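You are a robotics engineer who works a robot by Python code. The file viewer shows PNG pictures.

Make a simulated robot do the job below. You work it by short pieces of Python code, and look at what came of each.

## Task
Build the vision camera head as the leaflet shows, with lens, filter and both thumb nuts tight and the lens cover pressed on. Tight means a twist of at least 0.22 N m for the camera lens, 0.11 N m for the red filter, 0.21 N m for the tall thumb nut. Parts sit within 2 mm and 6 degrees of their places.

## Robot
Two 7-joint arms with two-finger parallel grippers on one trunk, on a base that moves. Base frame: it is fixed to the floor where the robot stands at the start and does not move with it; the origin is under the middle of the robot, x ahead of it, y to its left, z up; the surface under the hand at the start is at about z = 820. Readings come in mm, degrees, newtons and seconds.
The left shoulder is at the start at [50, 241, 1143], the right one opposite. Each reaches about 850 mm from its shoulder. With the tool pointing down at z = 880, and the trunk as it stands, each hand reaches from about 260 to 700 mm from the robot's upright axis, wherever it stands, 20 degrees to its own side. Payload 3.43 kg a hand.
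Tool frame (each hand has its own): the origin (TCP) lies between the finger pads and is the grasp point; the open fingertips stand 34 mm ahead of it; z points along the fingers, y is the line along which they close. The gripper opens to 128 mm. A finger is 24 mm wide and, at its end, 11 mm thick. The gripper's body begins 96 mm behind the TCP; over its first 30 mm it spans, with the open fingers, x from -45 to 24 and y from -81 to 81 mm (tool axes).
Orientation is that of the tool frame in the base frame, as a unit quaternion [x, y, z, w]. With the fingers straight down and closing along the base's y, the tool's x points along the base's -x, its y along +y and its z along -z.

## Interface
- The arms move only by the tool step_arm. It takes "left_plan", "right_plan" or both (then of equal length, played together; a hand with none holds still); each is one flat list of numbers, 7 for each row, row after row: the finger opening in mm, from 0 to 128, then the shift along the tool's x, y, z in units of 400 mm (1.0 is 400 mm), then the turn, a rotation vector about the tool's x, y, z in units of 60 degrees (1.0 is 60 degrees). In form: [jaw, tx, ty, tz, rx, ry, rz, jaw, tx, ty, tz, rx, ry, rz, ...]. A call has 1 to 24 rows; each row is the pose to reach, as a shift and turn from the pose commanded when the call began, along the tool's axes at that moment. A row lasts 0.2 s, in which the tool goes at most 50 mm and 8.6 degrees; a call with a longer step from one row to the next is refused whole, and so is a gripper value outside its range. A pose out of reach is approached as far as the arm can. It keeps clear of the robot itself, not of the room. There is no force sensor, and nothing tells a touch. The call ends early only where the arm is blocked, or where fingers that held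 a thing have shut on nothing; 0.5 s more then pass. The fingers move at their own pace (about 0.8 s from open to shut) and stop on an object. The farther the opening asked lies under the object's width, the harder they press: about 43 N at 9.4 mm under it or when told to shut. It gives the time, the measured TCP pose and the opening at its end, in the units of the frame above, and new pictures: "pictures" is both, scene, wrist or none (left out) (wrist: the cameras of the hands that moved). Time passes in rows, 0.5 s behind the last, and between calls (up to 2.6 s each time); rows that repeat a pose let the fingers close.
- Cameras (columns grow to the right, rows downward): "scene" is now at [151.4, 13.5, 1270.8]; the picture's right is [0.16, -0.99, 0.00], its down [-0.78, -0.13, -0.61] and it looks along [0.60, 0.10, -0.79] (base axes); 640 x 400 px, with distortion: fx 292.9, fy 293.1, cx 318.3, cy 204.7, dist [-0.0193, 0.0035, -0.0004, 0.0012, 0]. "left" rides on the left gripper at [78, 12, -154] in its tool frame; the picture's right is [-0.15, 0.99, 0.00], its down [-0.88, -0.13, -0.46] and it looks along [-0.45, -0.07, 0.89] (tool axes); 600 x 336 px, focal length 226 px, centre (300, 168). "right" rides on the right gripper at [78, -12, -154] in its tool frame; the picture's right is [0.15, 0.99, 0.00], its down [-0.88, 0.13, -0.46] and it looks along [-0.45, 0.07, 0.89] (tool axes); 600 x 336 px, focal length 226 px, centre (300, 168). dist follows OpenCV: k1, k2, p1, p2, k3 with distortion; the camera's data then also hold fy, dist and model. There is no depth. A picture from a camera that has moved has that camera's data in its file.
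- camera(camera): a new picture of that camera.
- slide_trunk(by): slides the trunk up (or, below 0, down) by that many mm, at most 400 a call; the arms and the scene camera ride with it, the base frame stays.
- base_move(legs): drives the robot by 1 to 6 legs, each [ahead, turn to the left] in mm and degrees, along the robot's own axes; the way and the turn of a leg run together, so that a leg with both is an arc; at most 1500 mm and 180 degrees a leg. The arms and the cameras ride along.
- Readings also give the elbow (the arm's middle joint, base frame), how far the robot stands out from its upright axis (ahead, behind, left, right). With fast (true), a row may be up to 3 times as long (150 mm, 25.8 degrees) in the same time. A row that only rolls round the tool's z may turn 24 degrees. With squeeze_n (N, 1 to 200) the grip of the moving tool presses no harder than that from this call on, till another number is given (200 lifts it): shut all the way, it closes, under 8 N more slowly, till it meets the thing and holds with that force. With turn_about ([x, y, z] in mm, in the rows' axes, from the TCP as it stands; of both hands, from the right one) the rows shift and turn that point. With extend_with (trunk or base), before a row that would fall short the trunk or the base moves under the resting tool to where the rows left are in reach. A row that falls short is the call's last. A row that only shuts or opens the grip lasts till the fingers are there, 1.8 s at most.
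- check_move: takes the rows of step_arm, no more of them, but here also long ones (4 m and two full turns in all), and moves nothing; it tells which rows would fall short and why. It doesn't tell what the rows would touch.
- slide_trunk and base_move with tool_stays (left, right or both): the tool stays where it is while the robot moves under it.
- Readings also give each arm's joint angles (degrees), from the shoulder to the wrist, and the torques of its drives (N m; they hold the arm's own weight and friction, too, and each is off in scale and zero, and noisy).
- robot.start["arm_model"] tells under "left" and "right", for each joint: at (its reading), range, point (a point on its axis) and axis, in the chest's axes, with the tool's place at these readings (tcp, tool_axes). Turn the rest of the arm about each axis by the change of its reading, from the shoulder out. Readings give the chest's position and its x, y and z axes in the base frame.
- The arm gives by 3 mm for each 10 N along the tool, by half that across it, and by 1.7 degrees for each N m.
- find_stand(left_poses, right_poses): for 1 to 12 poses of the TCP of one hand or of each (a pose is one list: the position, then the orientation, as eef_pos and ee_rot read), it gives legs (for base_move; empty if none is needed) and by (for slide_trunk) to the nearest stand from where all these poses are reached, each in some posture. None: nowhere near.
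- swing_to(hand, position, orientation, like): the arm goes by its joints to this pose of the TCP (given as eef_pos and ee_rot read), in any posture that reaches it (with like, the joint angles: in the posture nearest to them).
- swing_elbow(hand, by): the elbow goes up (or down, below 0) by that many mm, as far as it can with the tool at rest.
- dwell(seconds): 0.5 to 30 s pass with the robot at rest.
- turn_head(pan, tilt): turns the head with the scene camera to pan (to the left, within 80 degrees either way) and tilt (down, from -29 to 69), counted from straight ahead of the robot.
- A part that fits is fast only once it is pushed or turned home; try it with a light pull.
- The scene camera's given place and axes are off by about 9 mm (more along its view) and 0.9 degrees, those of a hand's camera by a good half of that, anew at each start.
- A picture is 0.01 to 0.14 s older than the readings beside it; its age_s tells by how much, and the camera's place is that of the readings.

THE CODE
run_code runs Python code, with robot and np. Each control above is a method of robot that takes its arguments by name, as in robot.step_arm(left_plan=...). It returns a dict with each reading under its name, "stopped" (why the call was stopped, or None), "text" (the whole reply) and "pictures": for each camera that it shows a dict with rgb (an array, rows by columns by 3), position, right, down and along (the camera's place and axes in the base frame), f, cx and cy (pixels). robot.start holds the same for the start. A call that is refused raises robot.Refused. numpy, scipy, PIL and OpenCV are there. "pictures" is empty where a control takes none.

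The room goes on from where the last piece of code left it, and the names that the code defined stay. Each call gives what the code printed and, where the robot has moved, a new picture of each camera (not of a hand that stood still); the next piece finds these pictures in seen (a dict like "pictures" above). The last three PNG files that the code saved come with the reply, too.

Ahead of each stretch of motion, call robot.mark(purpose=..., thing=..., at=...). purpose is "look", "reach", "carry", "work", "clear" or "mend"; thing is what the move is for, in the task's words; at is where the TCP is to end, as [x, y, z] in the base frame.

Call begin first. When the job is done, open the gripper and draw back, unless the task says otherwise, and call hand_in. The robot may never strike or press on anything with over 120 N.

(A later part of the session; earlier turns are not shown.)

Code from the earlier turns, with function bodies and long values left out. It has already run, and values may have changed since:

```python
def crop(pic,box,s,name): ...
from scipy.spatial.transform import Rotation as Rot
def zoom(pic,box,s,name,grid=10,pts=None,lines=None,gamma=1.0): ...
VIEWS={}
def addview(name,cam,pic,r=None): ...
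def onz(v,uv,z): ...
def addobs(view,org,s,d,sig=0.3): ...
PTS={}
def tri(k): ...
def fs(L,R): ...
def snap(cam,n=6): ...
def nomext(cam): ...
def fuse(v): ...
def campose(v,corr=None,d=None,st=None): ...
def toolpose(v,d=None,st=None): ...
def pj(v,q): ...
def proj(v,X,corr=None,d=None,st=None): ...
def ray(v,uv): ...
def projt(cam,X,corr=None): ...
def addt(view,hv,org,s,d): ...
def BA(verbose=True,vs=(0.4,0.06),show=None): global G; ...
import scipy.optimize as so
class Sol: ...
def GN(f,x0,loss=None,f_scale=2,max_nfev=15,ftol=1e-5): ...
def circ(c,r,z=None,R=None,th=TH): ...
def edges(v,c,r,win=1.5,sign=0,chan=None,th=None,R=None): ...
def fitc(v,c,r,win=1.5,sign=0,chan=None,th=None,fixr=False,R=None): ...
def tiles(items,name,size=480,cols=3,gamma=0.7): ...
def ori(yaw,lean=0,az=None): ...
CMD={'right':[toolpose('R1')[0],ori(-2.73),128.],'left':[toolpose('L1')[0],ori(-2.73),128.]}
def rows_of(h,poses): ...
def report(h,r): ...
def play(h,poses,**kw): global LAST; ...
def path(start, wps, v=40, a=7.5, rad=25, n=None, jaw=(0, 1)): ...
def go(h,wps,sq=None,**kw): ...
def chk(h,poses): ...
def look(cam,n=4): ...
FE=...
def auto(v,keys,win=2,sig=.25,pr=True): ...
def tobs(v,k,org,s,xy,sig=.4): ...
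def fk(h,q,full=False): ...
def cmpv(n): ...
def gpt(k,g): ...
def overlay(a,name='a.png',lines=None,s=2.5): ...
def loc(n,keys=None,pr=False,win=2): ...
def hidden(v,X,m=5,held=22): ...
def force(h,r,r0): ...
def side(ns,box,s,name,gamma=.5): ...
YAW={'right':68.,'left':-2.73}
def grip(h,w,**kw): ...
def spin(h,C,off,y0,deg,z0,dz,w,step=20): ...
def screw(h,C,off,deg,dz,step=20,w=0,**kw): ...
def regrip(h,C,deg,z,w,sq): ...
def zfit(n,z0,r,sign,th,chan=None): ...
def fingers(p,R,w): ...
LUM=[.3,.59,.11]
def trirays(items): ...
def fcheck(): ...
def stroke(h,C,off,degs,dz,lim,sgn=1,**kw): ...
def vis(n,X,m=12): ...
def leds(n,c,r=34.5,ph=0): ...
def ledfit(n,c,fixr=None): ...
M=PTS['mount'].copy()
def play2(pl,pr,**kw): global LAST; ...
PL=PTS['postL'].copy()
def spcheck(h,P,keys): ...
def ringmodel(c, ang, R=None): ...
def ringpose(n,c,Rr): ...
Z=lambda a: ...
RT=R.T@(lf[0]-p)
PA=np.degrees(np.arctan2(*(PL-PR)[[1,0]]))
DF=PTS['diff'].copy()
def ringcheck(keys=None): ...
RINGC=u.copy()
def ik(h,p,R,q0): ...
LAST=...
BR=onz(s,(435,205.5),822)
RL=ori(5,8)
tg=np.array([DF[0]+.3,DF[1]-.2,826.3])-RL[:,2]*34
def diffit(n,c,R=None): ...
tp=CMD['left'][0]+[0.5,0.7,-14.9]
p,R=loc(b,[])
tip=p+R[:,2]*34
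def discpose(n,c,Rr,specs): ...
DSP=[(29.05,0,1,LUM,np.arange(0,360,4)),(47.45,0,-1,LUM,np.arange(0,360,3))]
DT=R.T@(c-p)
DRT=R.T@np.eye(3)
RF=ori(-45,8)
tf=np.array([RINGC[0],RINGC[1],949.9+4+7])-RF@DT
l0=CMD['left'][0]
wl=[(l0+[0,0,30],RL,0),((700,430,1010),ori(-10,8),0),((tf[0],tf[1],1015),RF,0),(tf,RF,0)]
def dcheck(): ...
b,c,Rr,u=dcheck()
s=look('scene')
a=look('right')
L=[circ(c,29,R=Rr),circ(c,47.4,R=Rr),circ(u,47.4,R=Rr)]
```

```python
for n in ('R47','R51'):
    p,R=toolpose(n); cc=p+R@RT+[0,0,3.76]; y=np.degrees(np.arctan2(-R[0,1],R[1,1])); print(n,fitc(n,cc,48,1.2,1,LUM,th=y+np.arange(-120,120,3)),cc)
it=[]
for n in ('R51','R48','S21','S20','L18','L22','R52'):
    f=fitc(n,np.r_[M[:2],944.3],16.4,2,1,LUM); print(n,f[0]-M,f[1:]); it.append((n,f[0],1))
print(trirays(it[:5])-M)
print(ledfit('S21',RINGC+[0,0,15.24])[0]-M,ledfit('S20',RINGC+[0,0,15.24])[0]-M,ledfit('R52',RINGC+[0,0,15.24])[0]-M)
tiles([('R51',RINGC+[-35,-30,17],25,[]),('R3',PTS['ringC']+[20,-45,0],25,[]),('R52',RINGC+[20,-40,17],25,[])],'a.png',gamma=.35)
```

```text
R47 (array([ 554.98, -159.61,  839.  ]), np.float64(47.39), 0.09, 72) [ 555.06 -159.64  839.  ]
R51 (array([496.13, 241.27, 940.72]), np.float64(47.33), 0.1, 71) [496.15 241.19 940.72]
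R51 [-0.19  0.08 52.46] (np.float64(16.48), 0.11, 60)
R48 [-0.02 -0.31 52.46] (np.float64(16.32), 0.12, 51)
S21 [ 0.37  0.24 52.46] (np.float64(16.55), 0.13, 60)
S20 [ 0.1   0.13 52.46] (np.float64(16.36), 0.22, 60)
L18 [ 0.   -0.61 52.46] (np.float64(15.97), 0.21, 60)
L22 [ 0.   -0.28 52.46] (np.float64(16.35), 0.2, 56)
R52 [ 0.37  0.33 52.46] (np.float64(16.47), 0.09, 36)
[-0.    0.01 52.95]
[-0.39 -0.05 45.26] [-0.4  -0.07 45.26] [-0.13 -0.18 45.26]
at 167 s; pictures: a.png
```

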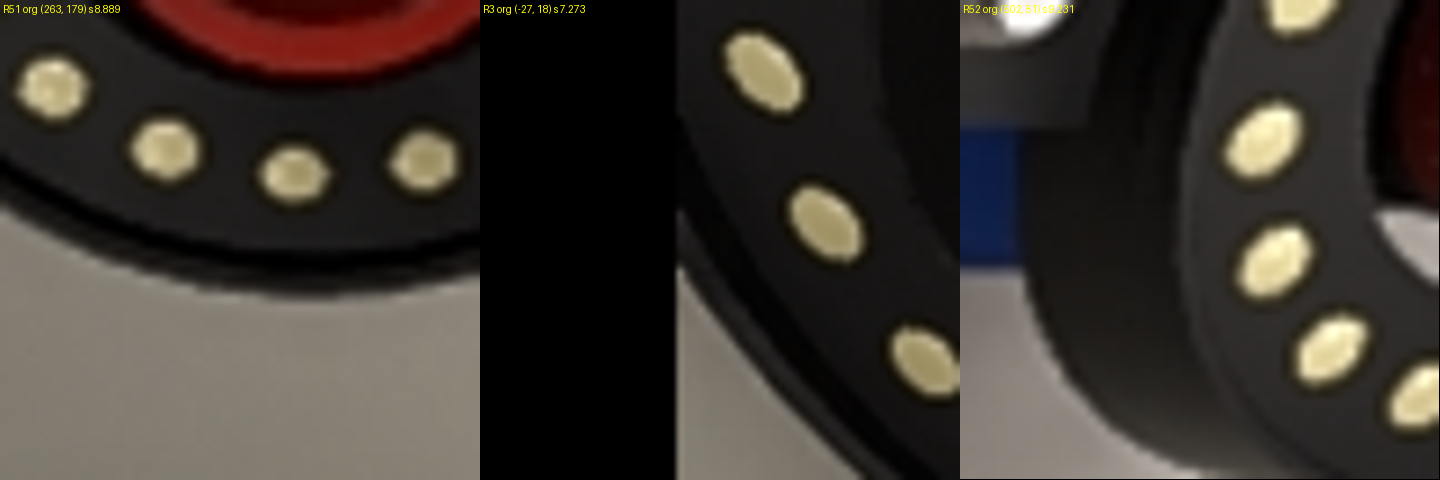

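```python
PTS['ftop']=np.r_[M[:2],944.8]; FE['ftop']=(16.4,1,LUM)
def dcheck():
    b=look('left'); auto(b,['ftop'],sig=.15,pr=False); p,R=loc(b,['FL','NR']); c,Rr=discpose(b,p+R@DT,R@DRT,DSP); u=c-13*Rr[:,2]; ur=p+R@(DT-13*DRT[:,2]); print('   in tool',R.T@(c-p),'underside-ring',u-RINGC,'rigid',ur-RINGC); return b,c,Rr,ur
go('left',[(CMD['left'][0]+[-0.9,-0.6,-6.5],RF,0)],v=4); REF=LAST
b,c,Rr,u=dcheck(); d=u-RINGC
if np.hypot(*d[:2])>0.5:
    go('left',[(CMD['left'][0]+[-d[0],-d[1],min(0,19.6-d[2])],RF,0)],v=4); b,c,Rr,u=dcheck(); d=u-RINGC
if np.hypot(*d[:2])<0.6:
    go('left',[(CMD['left'][0]+[-d[0]*.7,-d[1]*.7,15.3-d[2]],RF,0)],v=2); force('left',LAST,REF); b,c,Rr,u=dcheck()
s=look('scene'); loc(s,['NL','NR','FR']); a=look('right'); loc(a,['FR'])
tiles([(v,u,90,[]) for v in (b,s,a)],'b.png',size=500)
```

```text
left t 168.1 stop None cmd [492.05 243.83 979.88] err [-0.45  1.27 -0.88] rot err [-0.07  0.21 -0.02] yaw -45.0 w 93.0
    q [91.4, 43.7, -76.3, 129.5, 94.8, -94.9, 43.9] tau [9.09, -0.35, 6.3, -1.57, -0.03, 0.12, 0.05]
L23 tool [492.38 244.25 979.23] -cmd [ 0.33  0.41 -0.65] [-0.04  0.21 -0.07] ftop:0.0 FL:0.0 NR:0.1
   disc L23 [495.43 241.08 954.13] tilt [0.17 0.25] med 0.14
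   in tool [-0.91  0.   25.47] underside-ring [-0.7  -0.22 19.27] rigid [-0.66 -0.23 18.88]
left t 168.6 stop None cmd [492.72 244.06 979.88] err [-0.32  0.44 -0.38] rot err [-0.07  0.21 -0.02] yaw -45.0 w 93.0
    q [91.5, 43.7, -76.2, 129.3, 94.9, -95.0, 43.7] tau [9.53, -1.25, 6.57, -1.85, -0.07, 0.08, 0.05]
L24 tool [493.24 244.35 979.97] -cmd [0.52 0.29 0.09] [ 0.    0.19 -0.04] ftop:0.1 FL:0.0 NR:0.1
   disc L24 [496.3  241.19 954.85] tilt [0.15 0.2 ] med 0.14
   in tool [-0.92 -0.01 25.48] underside-ring [ 0.17 -0.11 19.99] rigid [ 0.21 -0.1  19.62]
left t 169.6 stop None cmd [492.57 244.13 975.57] err [-0.67 -0.93  0.43] rot err [ 0.1   0.01 -0.16] yaw -45.2 w 93.0
    q [91.2, 43.6, -76.5, 129.6, 94.2, -94.8, 44.1] tau [7.52, -0.84, 5.31, -0.46, 0.43, 0.22, 0.12]
    F on tool (chest axes) [1.8  0.92 3.53] dtau [-1.57 -0.49 -0.99  1.11  0.46  0.1   0.07]
L25 tool [492.88 243.38 977.37] -cmd [ 0.31 -0.75  1.8 ] [ 0.1  -0.02 -0.06] ftop:0.1 FL:0.2 NR:0.0
   disc L25 [496.04 240.22 952.19] tilt [-0.12  0.  ] med 0.15
   in tool [-0.95 -0.04 25.55] underside-ring [-0.02 -1.03 17.33] rigid [-0.01 -1.   17.02]
S23 [-0.01 -0.12 -0.04  0.01 -0.    0.01] NL:0.1 NR:0.0 FR:0.1
R54 tool [ 558.68  -18.62 1019.4 ] -cmd [-1.32  1.38 -0.6 ] [ 0.24  0.06 -0.17] FR:0.1
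at 170 s; pictures: scene, left, b.png
```

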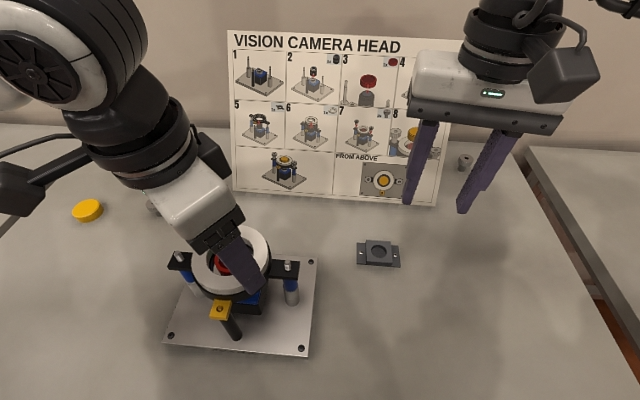

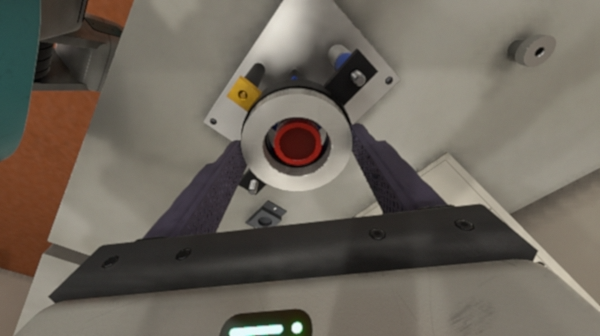

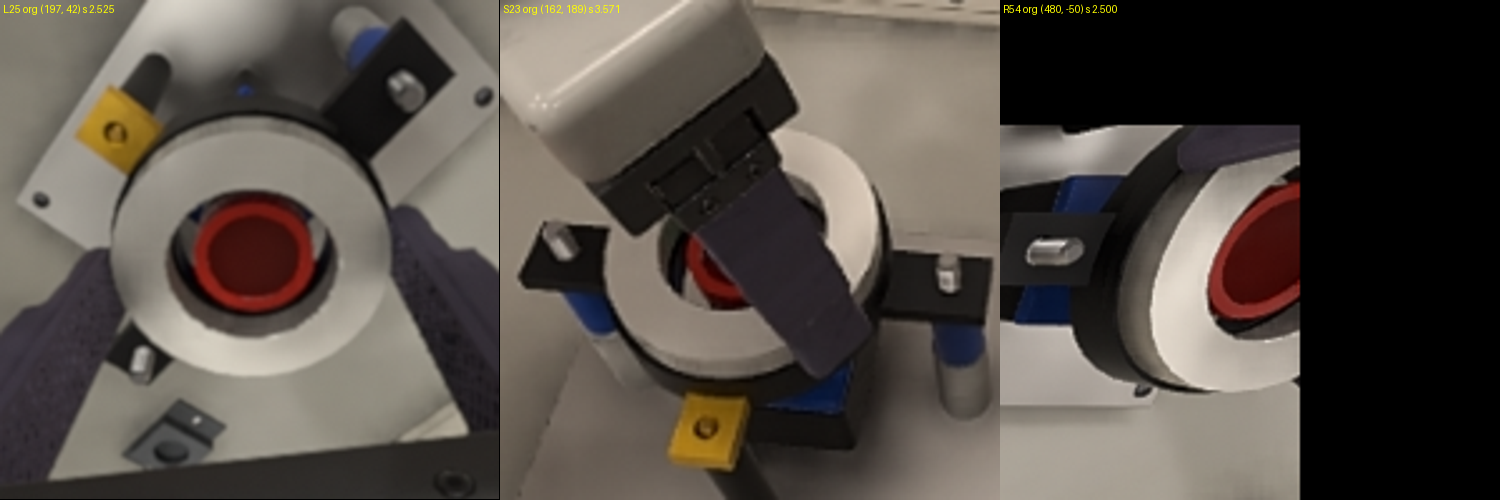

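```python
l0=CMD['left'][0]+[0,0.7,0]
play('left',[(l0,RF,0)]*2)
robot.mark(purpose="clear", thing="white diffuser", at=[l0[0],l0[1],1005])
play('left',[(l0,RF,108)]+path((l0,RF,108),[(l0+[0,0,28],RF,108)],v=15))
b=look('left'); auto(b,['ftop'],sig=.15,pr=False); p,R=loc(b,['FL','NR']); c,Rr=discpose(b,RINGC+[0,-.5,28.5],np.eye(3),DSP); print(c-RINGC)
s=look('scene'); loc(s,['NL','NR','FR']); a=look('right'); loc(a,['FR'])
side(['R54',a],(480,0,600,120),6,'b.png')
```

```text
left t 170.1 stop None cmd [492.57 244.83 975.57] err [-0.67 -1.43  0.43] rot err [-0.01  0.05 -0.16] yaw -45.2 w 93.0
    q [91.1, 43.7, -76.5, 129.6, 94.3, -94.7, 43.9] tau [8.03, -0.55, 5.23, -1.27, 0.07, -0.24, 0.07]
left t 171.9 stop None cmd [ 492.57  244.83 1003.57] err [-0.47  0.47  1.03] rot err [-0.01  0.05 -0.16] yaw -45.2 w 108.1
    q [93.9, 43.3, -73.8, 128.3, 98.6, -97.2, 43.8] tau [8.99, -1.32, 6.04, -2.2, -0.07, 0.1, 0.04]
L26 tool [ 492.51  245.24 1004.3 ] -cmd [-0.06  0.41  0.73] [-0.    0.07 -0.09] ftop:0.1 FL:0.2 NR:0.1
   disc L26 [496.37 240.28 949.31] tilt [0.05 0.44] med 0.15
[ 0.28 -0.97 27.45]
S24 [ 0.01 -0.13 -0.05  0.01 -0.    0.  ] NL:0.1 NR:0.1 FR:0.1
R55 tool [ 558.67  -18.65 1019.39] -cmd [-1.33  1.35 -0.61] [ 0.24  0.06 -0.17] FR:0.1
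at 172 s; pictures: scene, left, b.png
```

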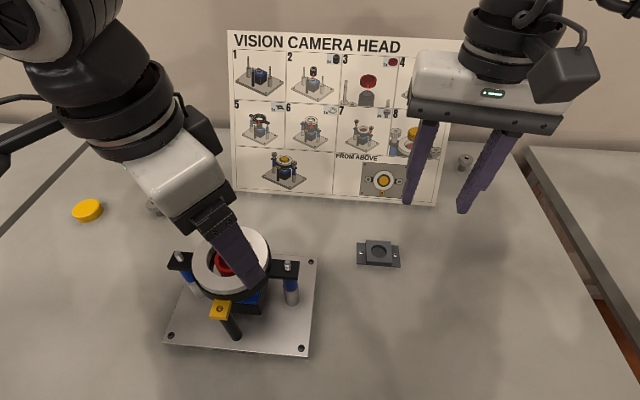

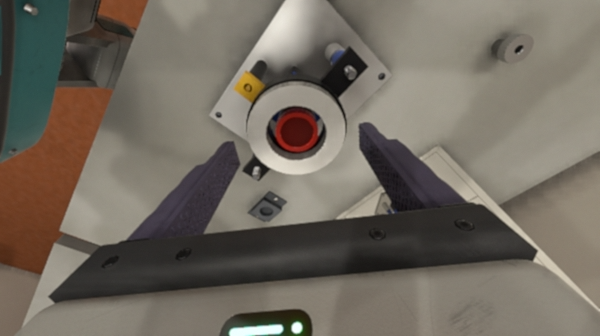

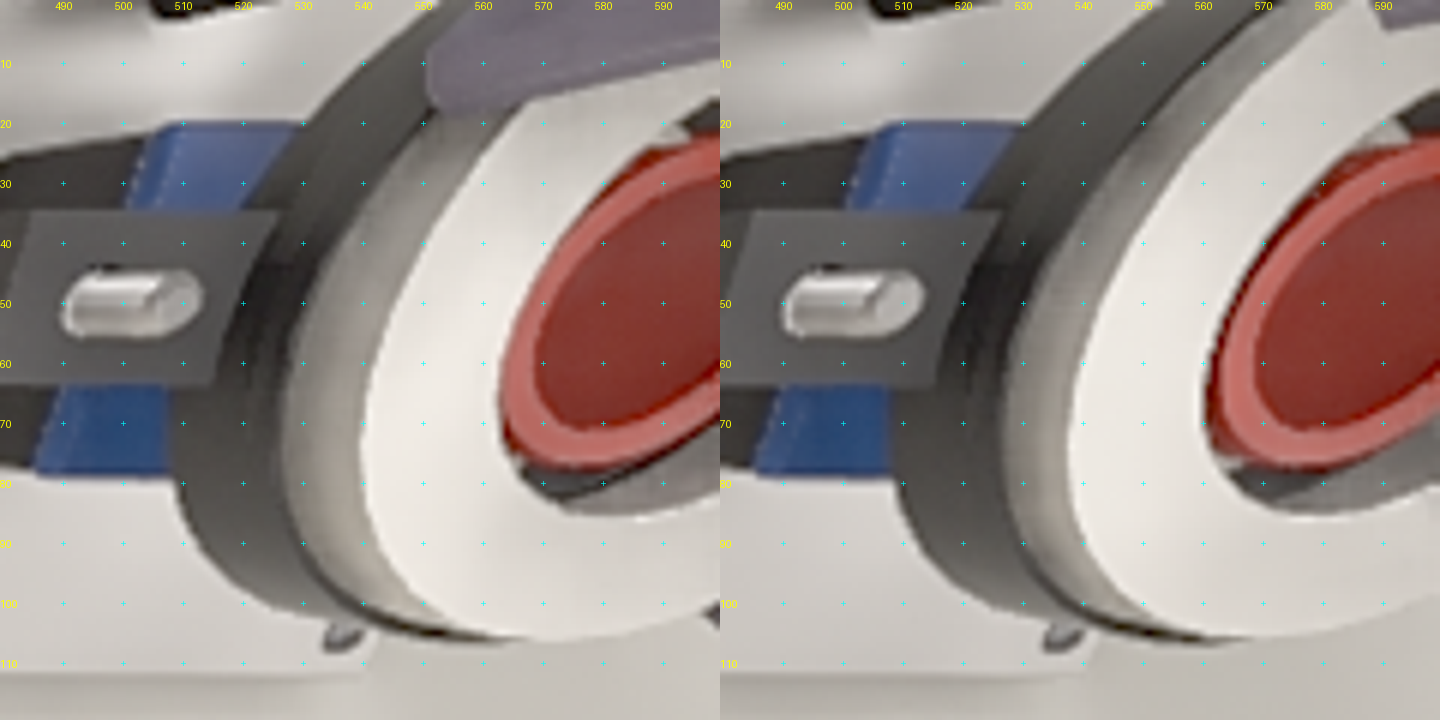

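```python
for n in ('L19','R38','L22','R7','R37'):
    f=fitc(n,PTS['nutL'],15,2.5,0); print(n,f)
for n in ('R39','R40'): print(n,fitc(n,PTS['nutR'],3.6,2.5,1,LUM))
NL_=PTS['nutL'].copy(); NR_=PTS['nutR'].copy()
def nutmodel(c): return [circ(c,3.6),circ(c,15),circ(c-[0,0,14],15),circ(c-[0,0,34],8)]
tiles([(n,NL_-[0,0,15],35,nutmodel(NL_)) for n in ('R3','L22','R38','R2')]+[(n,NR_-[0,0,15],35,nutmodel(NR_)) for n in ('R40','R43')],'a.png',gamma=1)
p,R=toolpose(a)
def boxl(p,R,x0,x1,y,z0,z1):
    c=lambda z:np.array([p+R@np.array(q+(z,)) for q in ((x0,-y),(x1,-y),(x1,y),(x0,y),(x0,-y))]); A,B=c(z0),c(z1); return [A,B]+[np.array([A[i],B[i]]) for i in range(4)]
zoom(VIEWS[s],(390,0,620,220),5,'b.png',grid=0,gamma=.7,lines=[proj(s,l) for l in boxl(p,R,-45,24,66,-96,-140)])
TRt=np.array([849.05,-119.57,1083.58]); print(toolpose('R40')[0])
overlay('R40','c.png',lines=[np.array([BR+(TRt-BR)*t for t in np.linspace(0,.55,20)]),np.array([[704,-105,820],[888,-122,820]])],s=2)
for ln in (9,10,12):
    R=ori(-4.7,ln); t=np.array([NR_[0],NR_[1],843.5])-R[:,2]*34; print(ln,t,end=' '); chk('right',[(np.array([690,-200,960]),R,46),(t+[0,0,22],R,46),(t,R,46)])
```

```text
L19 (array([669.58, 445.67, 854.18]), np.float64(15.01), 0.13, 60)
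R38 (array([669.06, 445.36, 854.18]), np.float64(14.99), 0.11, 51)
L22 (array([669.48, 445.7 , 854.18]), np.float64(15.03), 0.13, 55)
R7 (array([668.99, 445.44, 854.18]), np.float64(14.96), 0.12, 55)
R37 (array([669.01, 445.58, 854.18]), np.float64(15.0), 0.13, 56)
R39 (array([ 813.36, -196.5 ,  855.58]), np.float64(4.09), 0.08, 44)
R40 (array([ 812.76, -196.79,  855.58]), np.float64(4.15), 0.15, 59)
[ 733.84 -206.96  873.38]
9 [ 808.34 -195.16  877.08] every row is in reach
10 [ 807.76 -195.11  876.98] every row is in reach
12 [ 806.6  -195.01  876.76] every row is in reach
at 172 s; pictures: scene, a.png, b.png, c.png
```

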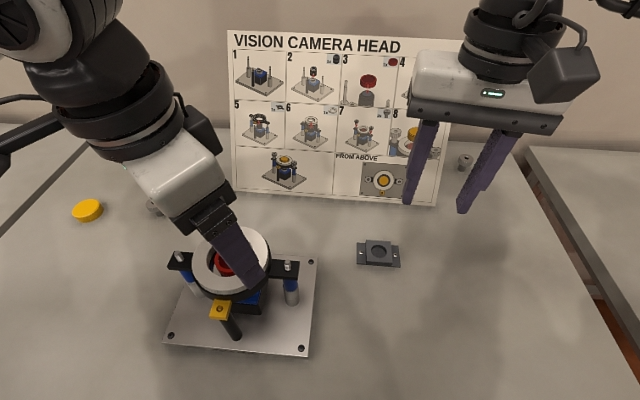

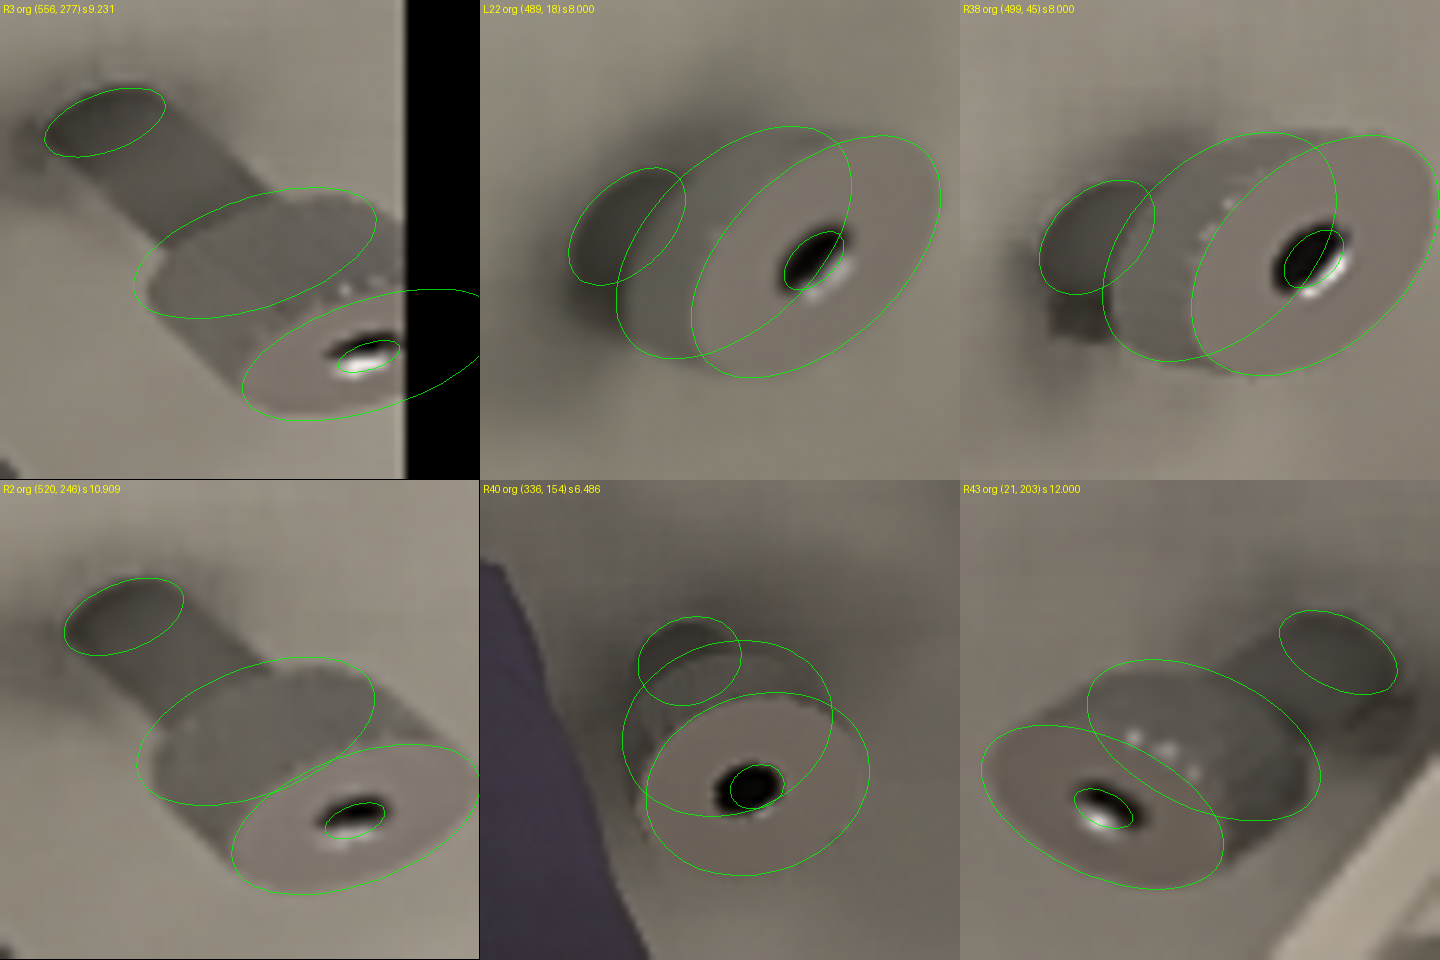

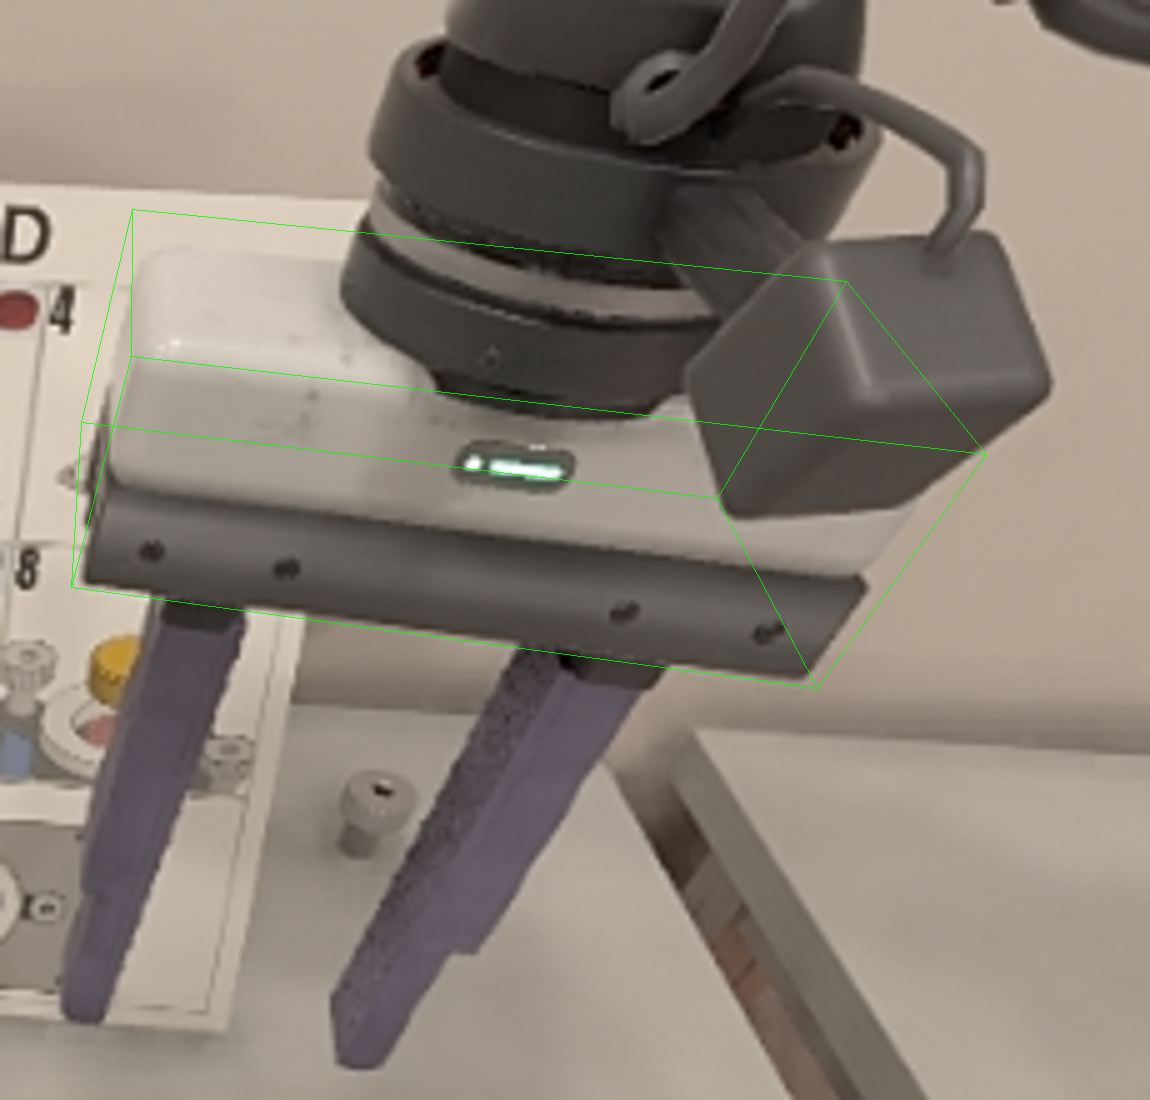

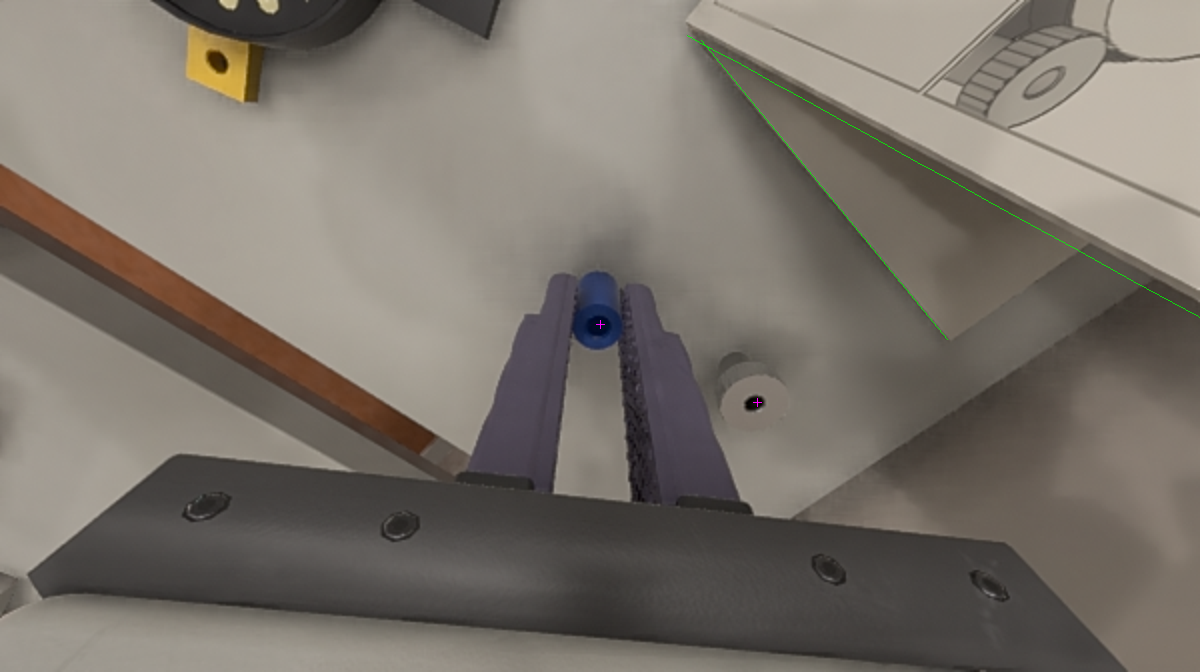

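```python
NL_=np.array([669.3,445.6,854.2]); NR_=np.array([813.7,-196.7,854.2])
RR_=ori(-4.7,10); tr=np.array([NR_[0],NR_[1]-1,862])-RR_[:,2]*34
wr=[(np.array([640,-215,975]),ori(-6,8),46),(np.array([770,-208,925]),RR_,46),(tr,RR_,46)]
l0=CMD['left'][0]
wl=[((l0[0]+15,l0[1]+15,1012),ori(-38,6),90),((NL_[0],NL_[1],965),ori(16),46),((NL_[0],NL_[1],896),ori(20),46)]
c1=chk('right',wr); c2=chk('left',wl+[((PL[0],PL[1],1020),ori(88),46),((PL[0],PL[1],985),ori(88),46)])
assert 'every row' in c1['text'] and 'every row' in c2['text']
robot.mark(purpose="reach", thing="thumb nuts", at=[NL_[0],NL_[1],878])
pr_=path(CMD['right'],wr,v=32,rad=35); play2(path(CMD['left'],wl,n=len(pr_),rad=30),pr_); YAW.update(left=20.,right=-4.7)
def nutfit(n,c):
    f0=fitc(n,c,4.3,3,1,LUM); f=fitc(n,c,15,2.5,0); print('   nut',n,f0,f); return f[0]
a=look('right'); b=look('left'); pa,Ra=loc(a,[]); pb,Rb=loc(b,[])
ca=nutfit(a,NR_); cb=nutfit(b,NL_); print('R',ca-(pa+Ra[:,2]*34),'L',cb-(pb+Rb[:,2]*34))
tiles([(a,ca,40,nutmodel(ca)),(b,cb,40,nutmodel(cb))],'a.png',size=600,gamma=1)
```

```text
every row is in reach
every row is in reach
left t 175.2 stop None cmd [669.3 445.6 896. ] err [ 1.   0.1 -1.4] rot err [0.32 0.17 0.04] yaw 20.0 w 47.7
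    q [84.1, 53.5, -83.8, 85.7, 86.3, -91.5, 54.8] tau [11.27, -0.58, 7.14, -0.25, 0.0, 0.02, 0.04]
right t 175.2 stop None cmd [ 807.82 -197.22  895.48] err [-1.62  2.52  0.82] rot err [ 0.09  0.12 -0.24] yaw -4.9 w 45.5
    q [88.4, 21.9, -89.6, 34.2, -93.1, 79.2, -165.4] tau [18.6, 0.54, 3.23, -0.05, -0.12, -0.25, 0.1]
R56 tool [ 806.3  -194.65  896.41] -cmd [-1.52  2.57  0.93] [ 0.05  0.17 -0.31] 
L27 tool [670.09 445.72 894.43] -cmd [ 0.79  0.12 -1.57] [0.34 0.17 0.07] 
   nut R56 (array([ 814.27, -196.94,  854.2 ]), np.float64(4.36), 0.11, 60) (array([ 814.45, -196.96,  854.2 ]), np.float64(15.05), 0.11, 60)
   nut L27 (array([669.17, 445.14, 854.2 ]), np.float64(4.23), 0.09, 60) (array([669.4 , 445.12, 854.2 ]), np.float64(14.98), 0.09, 53)
R [ 2.37 -1.83 -8.71] L [-0.59 -0.8  -6.23]
at 175 s; pictures: scene, right, left, a.png
```

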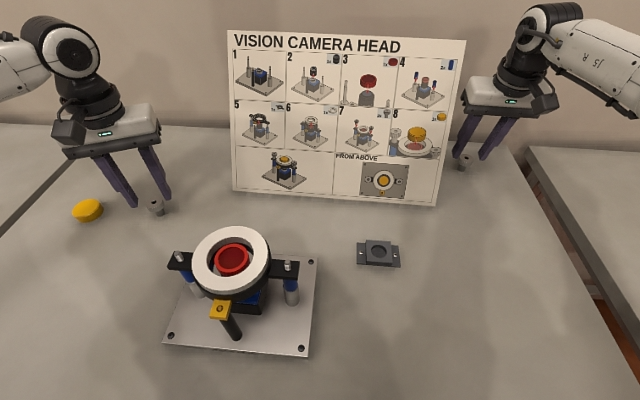

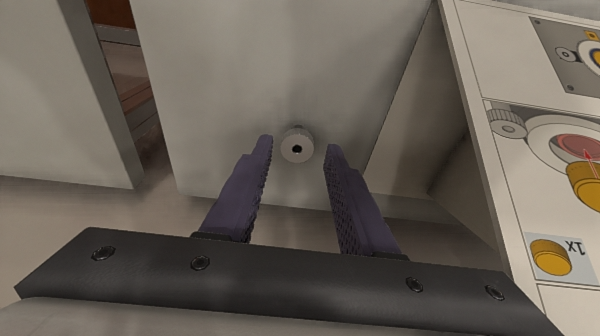

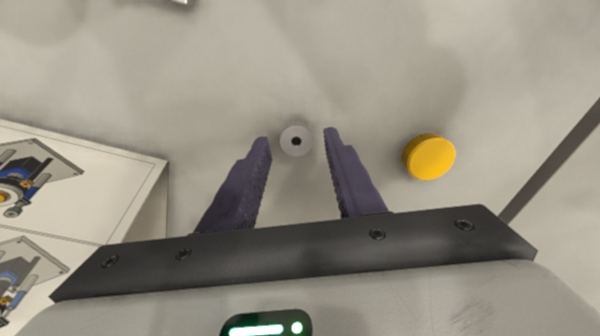

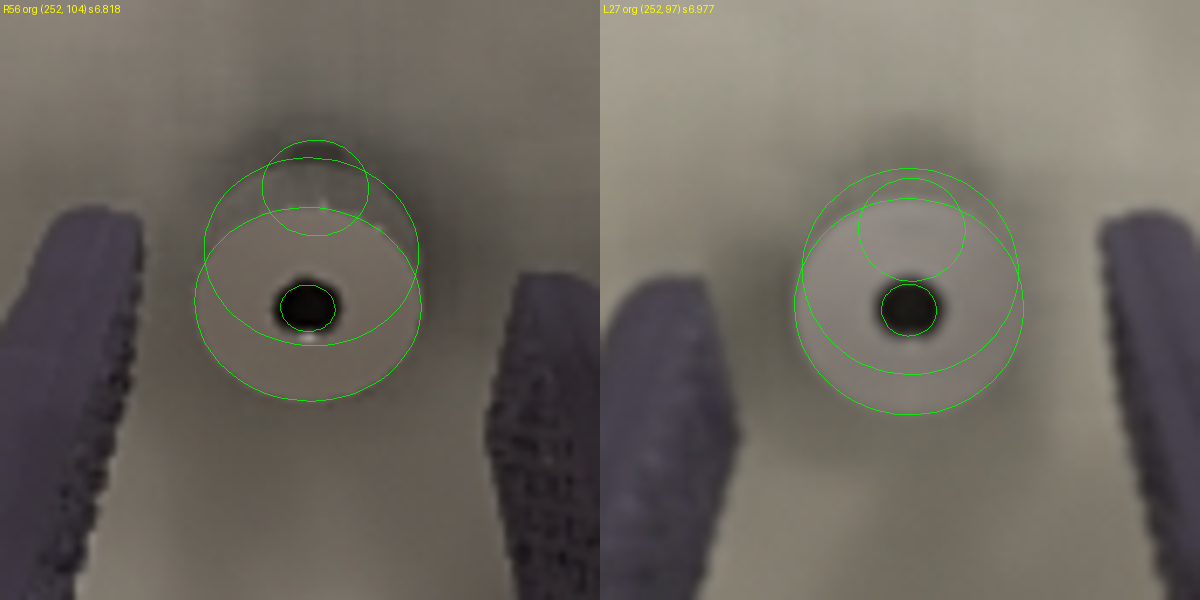

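```python
tl=CMD['left'][0]+[-0.6,-0.8,-17.2]; tr=CMD['right'][0]+[2.3,-1.8,-20.2]
play2(path(CMD['left'],[(tl,ori(20),46)],n=3),path(CMD['right'],[(tr,RR_,46)],n=3))
a=look('right'); b=look('left'); pa,Ra=loc(a,[]); pb,Rb=loc(b,[])
ca=nutfit(a,ca); cb=nutfit(b,cb); ea=ca-(pa+Ra[:,2]*34); eb=cb-(pb+Rb[:,2]*34); print('R',ea,'L',eb)
assert np.hypot(*ea[:2])<4 and np.hypot(*eb[:2])<4
tl=tl+eb*[.8,.8,0]; tr=tr+ea*[.8,.8,0]
play2([(tl,ori(20),40),(tl,ori(20),0)],[(tr,RR_,40),(tr,RR_,0)],squeeze_n=16)
a=look('right'); b=look('left'); pa,Ra=loc(a,[]); pb,Rb=loc(b,[])
ca=nutfit(a,ca); cb=nutfit(b,cb); print('R',ca-(pa+Ra[:,2]*34),'L',cb-(pb+Rb[:,2]*34))
NT={'right':Ra.T@(ca-pa),'left':Rb.T@(cb-pb)}; NRT={'right':Ra.T.copy(),'left':Rb.T.copy()}; NG={'right':a,'left':b}; print(NT)
tiles([(a,ca,40,nutmodel(ca)),(b,cb,40,nutmodel(cb))],'a.png',size=600,gamma=1)
```

```text
left t 176.4 stop None cmd [668.7 444.8 878.8] err [-1.  -1.2 -0.3] rot err [ 0.11  0.02 -0.08] yaw 19.9 w 45.4
    q [82.3, 53.5, -84.1, 86.0, 85.3, -89.6, 55.2] tau [11.57, 0.24, 7.09, 0.18, 0.06, -0.01, 0.06]
right t 176.4 stop None cmd [ 810.12 -199.02  875.28] err [-0.22  1.82  1.52] rot err [ 0.09  0.   -0.24] yaw -4.9 w 45.5
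    q [86.6, 20.7, -89.6, 31.2, -93.2, 77.2, -166.9] tau [18.23, -0.05, 3.12, 0.08, -0.06, -0.12, 0.06]
R57 tool [ 810.31 -197.29  876.38] -cmd [0.19 1.73 1.09] [ 0.    0.04 -0.35] 
L28 tool [668.12 443.44 879.09] -cmd [-0.58 -1.36  0.29] [ 0.15  0.05 -0.04] 
   nut R57 (array([ 815.13, -197.11,  854.2 ]), np.float64(4.4), 0.15, 60) (array([ 815.36, -197.03,  854.2 ]), np.float64(14.96), 0.09, 58)
   nut L28 (array([668.91, 445.05, 854.2 ]), np.float64(4.12), 0.18, 60) (array([669.35, 444.88, 854.2 ]), np.float64(15.06), 0.09, 57)
R [-0.81  0.77 11.31] L [1.26 1.35 9.11]
left t 178.7 stop None cmd [669.71 445.88 878.8 ] err [-0.91  0.12  0.5 ] rot err [ 0.11  0.02 -0.08] yaw 19.9 w 28.9
    q [82.3, 53.5, -84.1, 85.8, 85.3, -89.6, 55.0] tau [11.28, -0.1, 7.13, 0.08, 0.06, 0.01, 0.08]
right t 178.7 stop None cmd [ 809.47 -198.4   875.28] err [-2.27  1.    1.52] rot err [-0.03  0.01 -0.25] yaw -5.0 w 28.8
    q [86.6, 21.1, -89.7, 32.3, -93.3, 77.2, -166.3] tau [18.12, -0.12, 3.34, -0.01, -0.04, -0.1, 0.03]
R58 tool [ 807.7  -196.94  876.26] -cmd [-1.77  1.46  0.98] [-0.01  0.   -0.33] 
L29 tool [669.06 445.47 878.41] -cmd [-0.65 -0.41 -0.39] [ 0.16  0.02 -0.01] 
   nut R58 (array([ 813.56, -197.65,  854.2 ]), np.float64(4.37), 0.14, 60) (array([ 813.78, -197.54,  854.2 ]), np.float64(14.94), 0.11, 58)
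   nut L29 (array([668.99, 445.54, 854.2 ]), np.float64(4.27), 0.1, 60) (array([669.25, 445.65, 854.2 ]), np.float64(14.99), 0.11, 47)
R [ 0.2  -0.08 11.42] L [0.2  0.08 9.79]
{'right': array([-2.19, -0.06, 22.79]), 'left': array([-0.22,  0.03, 24.21])}
at 179 s; pictures: scene, right, left, a.png
```

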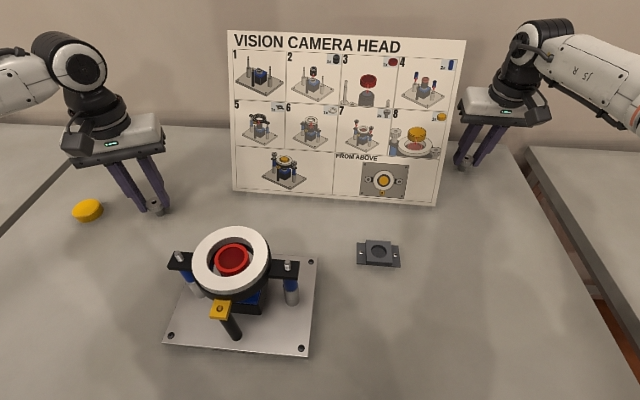

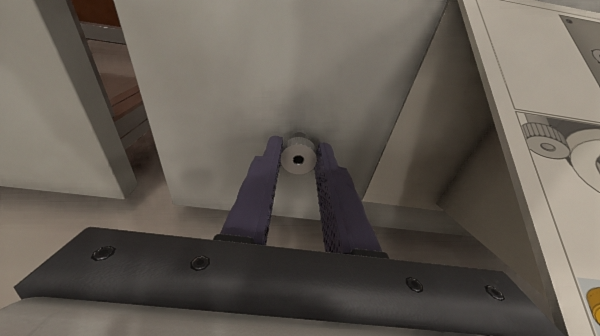

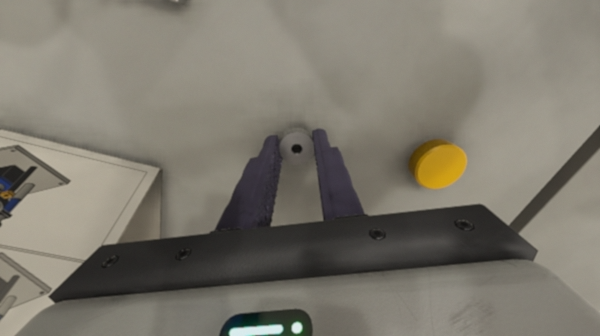

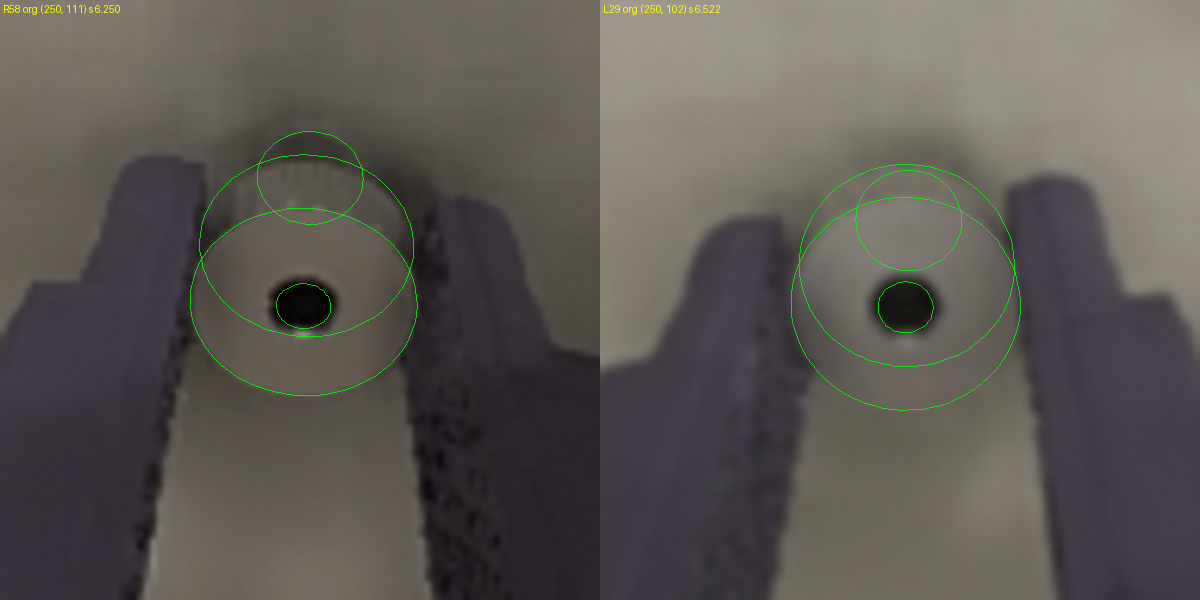

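```python
robot.mark(purpose="carry", thing="thumb nuts", at=[PL[0],PL[1],994])
l0=CMD['left'][0]; r0=CMD['right'][0]
tl=PL+[0,0,34.1+5]-ori(88)@NT['left']
wl=[(l0+[0,0,30],ori(20),0),((620,410,1015),ori(50),0),((tl[0],tl[1],1028),ori(87),0),(tl,ori(88),0)]
wr=[(r0+[-2,-2,28],RR_,0),(np.array([660,-205,975]),RR_,0),(np.array([510,30,1030]),ori(25,10),0)]
assert 'every row' in chk('right',wr)['text']
pl_=path(CMD['left'],wl,rad=20); pr_=path(CMD['right'],wr,rad=20); n=max(len(pl_),len(pr_))
play2(path(CMD['left'],wl,rad=20,n=n),path(CMD['right'],wr,rad=20,n=n)); YAW.update(left=88.,right=25.)
def ncheck(h,P,keys=None,ft=True):
    n=look(h)
    if ft and vis(n,PTS['ftop'],20): auto(n,['ftop'],sig=.2,pr=False)
    if keys is None:
        keys=[k for k in ('NL','NR','FL','FR') if vis(n,PTS[k],7) and not occl(n,PTS[k])]
    p,R=loc(n,keys); c=p+R@NT[h]; Rn=R@NRT[h]; f=fitc(n,c,4.3,3,1,LUM); bot=c-34.1*Rn[:,2]
    print('   hole seen - rigid',f[0]-c,f[1:],'top-post',c-P,'bottom-post',bot-P,'zbot %.1f'%bot[2]); return n,c,bot
def occl(n,X):
    p,_=campose(VIEWS[n]); Q=X+(p-X)*np.linspace(0,1,400)[:,None]; q=(Q-M)@Z(PA)
    r=np.hypot(q[:,0],q[:,1]); z=Q[:,2]
    return bool((((r<57)&(z>915)&(z<955))|((np.abs(q[:,0])<92)&(np.abs(q[:,1])<19)&(z<935))|((np.abs(q[:,0])<16)&(q[:,1]>0)&(q[:,1]<78)&(z<935))|((np.abs(q[:,:2]).max(1)<37)&(z<890))|((np.hypot(np.abs(q[:,0])-72,q[:,1])<21)&(z>940)&(z<970))).any())
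b,c,bot=ncheck('left',PL)
a=look('right'); loc(a,['NR','FR','ftop']); s=look('scene'); loc(s,['NL','NR','FR'])
tiles([(v,bot+[0,0,10],45,l) for l in ([],nutmodel(c)+[circ(PL,3)]) for v in (b,a,s)],'b.png')
```

```text
every row is in reach
left t 182.0 stop None cmd [ 501.55  312.81 1008.89] err [-1.85 -1.31 -1.19] rot err [-0.   -0.16 -0.11] yaw 87.9 w 28.9
    q [101.8, 51.8, -82.5, 124.2, 105.6, -99.7, 165.0] tau [8.35, -0.95, 6.47, -2.71, 0.12, 0.1, 0.03]
right t 182.0 stop None cmd [ 510.   30. 1030.] err [-1.4  1.6  1.1] rot err [ 0.04  0.02 -0.3 ] yaw 24.7 w 28.8
    q [105.2, 34.2, -81.7, 119.9, -79.3, 92.9, -120.4] tau [11.3, 0.06, 5.74, -2.56, -0.08, -0.17, 0.02]
L30 tool [ 501.06  311.64 1007.89] -cmd [-0.5  -1.17 -1.  ] [ 0.11 -0.18 -0.04] ftop:0.2 NL:0.2 FL:0.1
   hole seen - rigid [ 0.03 -0.11  0.  ] (np.float64(4.34), 0.08, 60) top-post [-0.42 -1.12 38.1 ] bottom-post [-0.22 -1.08  4.  ] zbot 949.6
R59 tool [ 508.64   32.47 1032.14] -cmd [-1.36  2.47  2.14] [ 0.09 -0.02 -0.27] NR:0.1 FR:0.1 ftop:0.1
S25 [-0.07 -0.09  0.02  0.01 -0.    0.01] NL:0.1 NR:0.0 FR:0.0
at 182 s; pictures: scene, right, left, b.png
```

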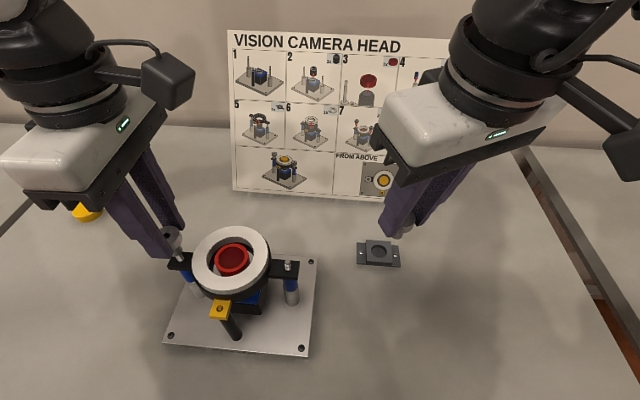

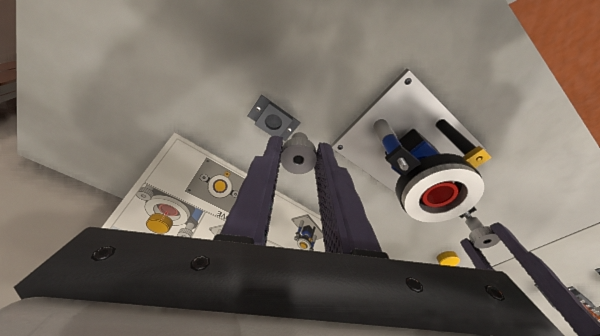

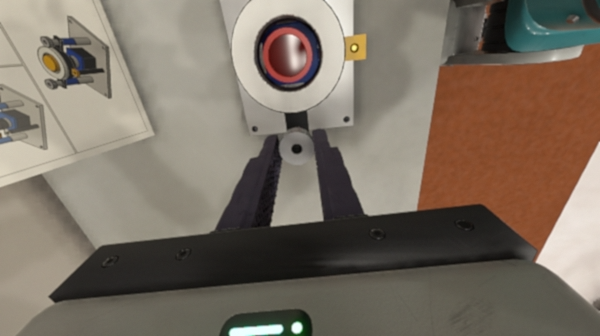

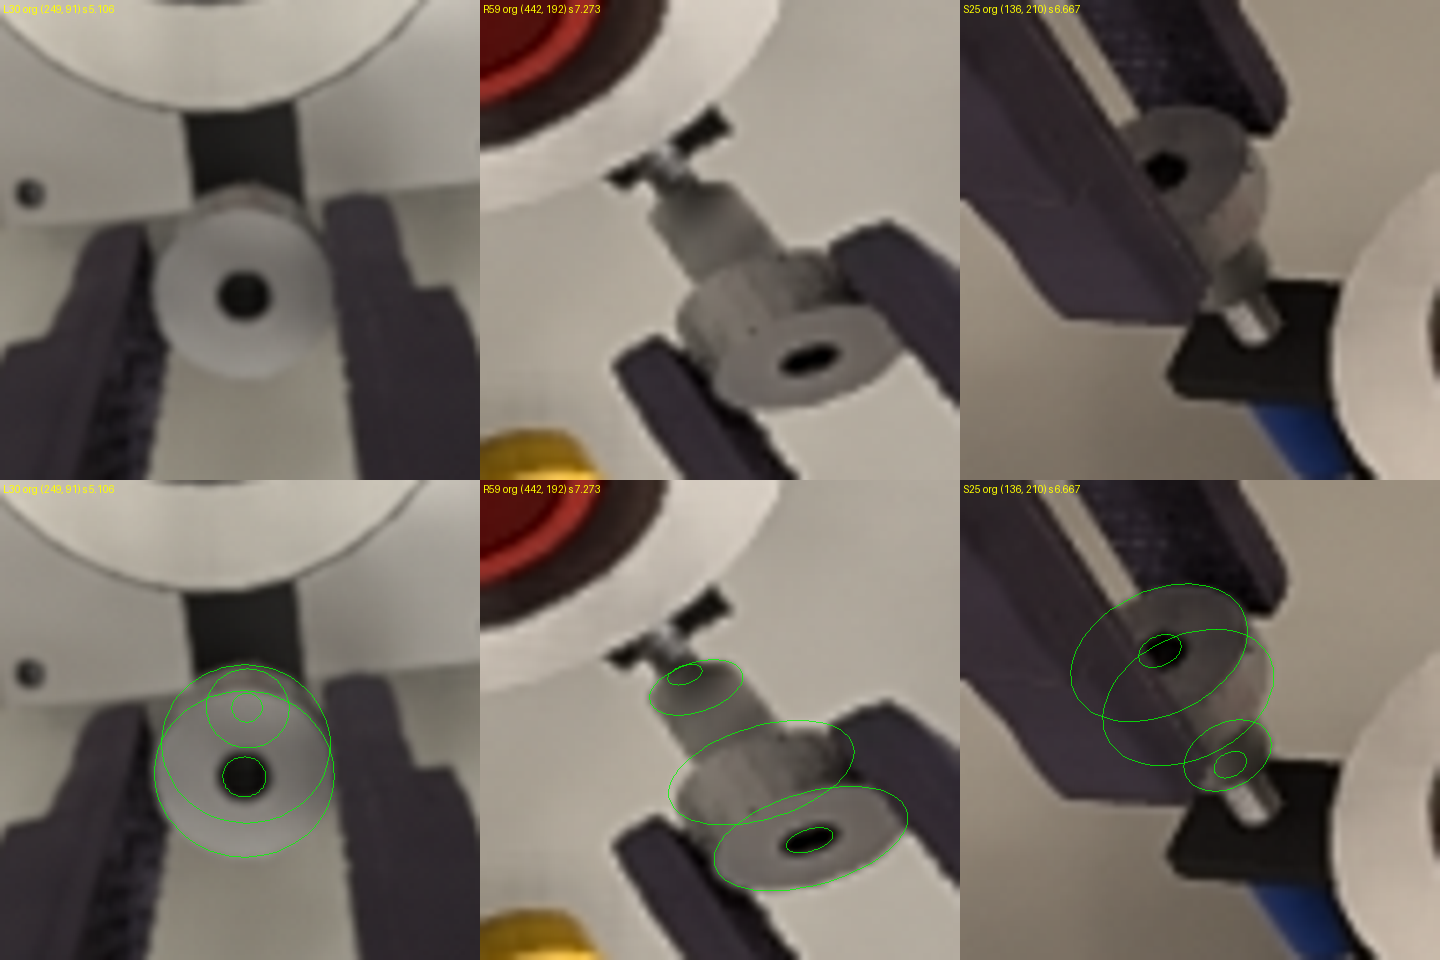

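```python
go('left',[(CMD['left'][0]+[0.3,1.1,-2.8],ori(88),0)],v=3); REF=LAST
b,c,bot=ncheck('left',PL); e=bot-PL; z0=toolpose(b)[0][2]-CMD['left'][0][2]
assert np.hypot(*e[:2])<1.3
for dz in (-6,-4,-3):
    go('left',[(CMD['left'][0]+[-e[0]*.7,-e[1]*.7,dz],ori(88),0)],v=3); Fz=force('left',LAST,REF)[2]
    b,c,bot=ncheck('left',PL); e=bot-PL
    if Fz>3.5 or toolpose(b)[0][2]-CMD['left'][0][2]>1.8: break
a=look('right'); loc(a,['NR','FR','ftop']); s=look('scene'); loc(s,['NL','NR','FR'])
tiles([(v,bot+[0,0,10],45,[]) for v in (b,a,s)],'b.png')
```

```text
left t 182.9 stop None cmd [ 501.85  313.91 1006.09] err [-0.55  0.69  0.41] rot err [-0.08 -0.08 -0.11] yaw 87.9 w 28.9
    q [101.4, 52.4, -82.5, 124.2, 105.3, -99.6, 164.3] tau [8.93, -1.82, 6.37, -2.5, 0.11, -0.02, 0.05]
L31 tool [ 502.18  314.47 1006.23] -cmd [0.33 0.56 0.14] [-0.06 -0.04 -0.04] ftop:0.2 NL:0.1 FL:0.3
   hole seen - rigid [ 0.04 -0.09  0.  ] (np.float64(4.35), 0.01, 60) top-post [ 0.64  1.64 36.44] bottom-post [0.76 1.58 2.34] zbot 947.9
Traceback (most recent call last):
  File "code79", line 4, in <module>
    assert np.hypot(*e[:2])<1.3
           ^^^^^^^^^^^^^^^^^^^^
AssertionError
at 183 s; pictures: scene
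```

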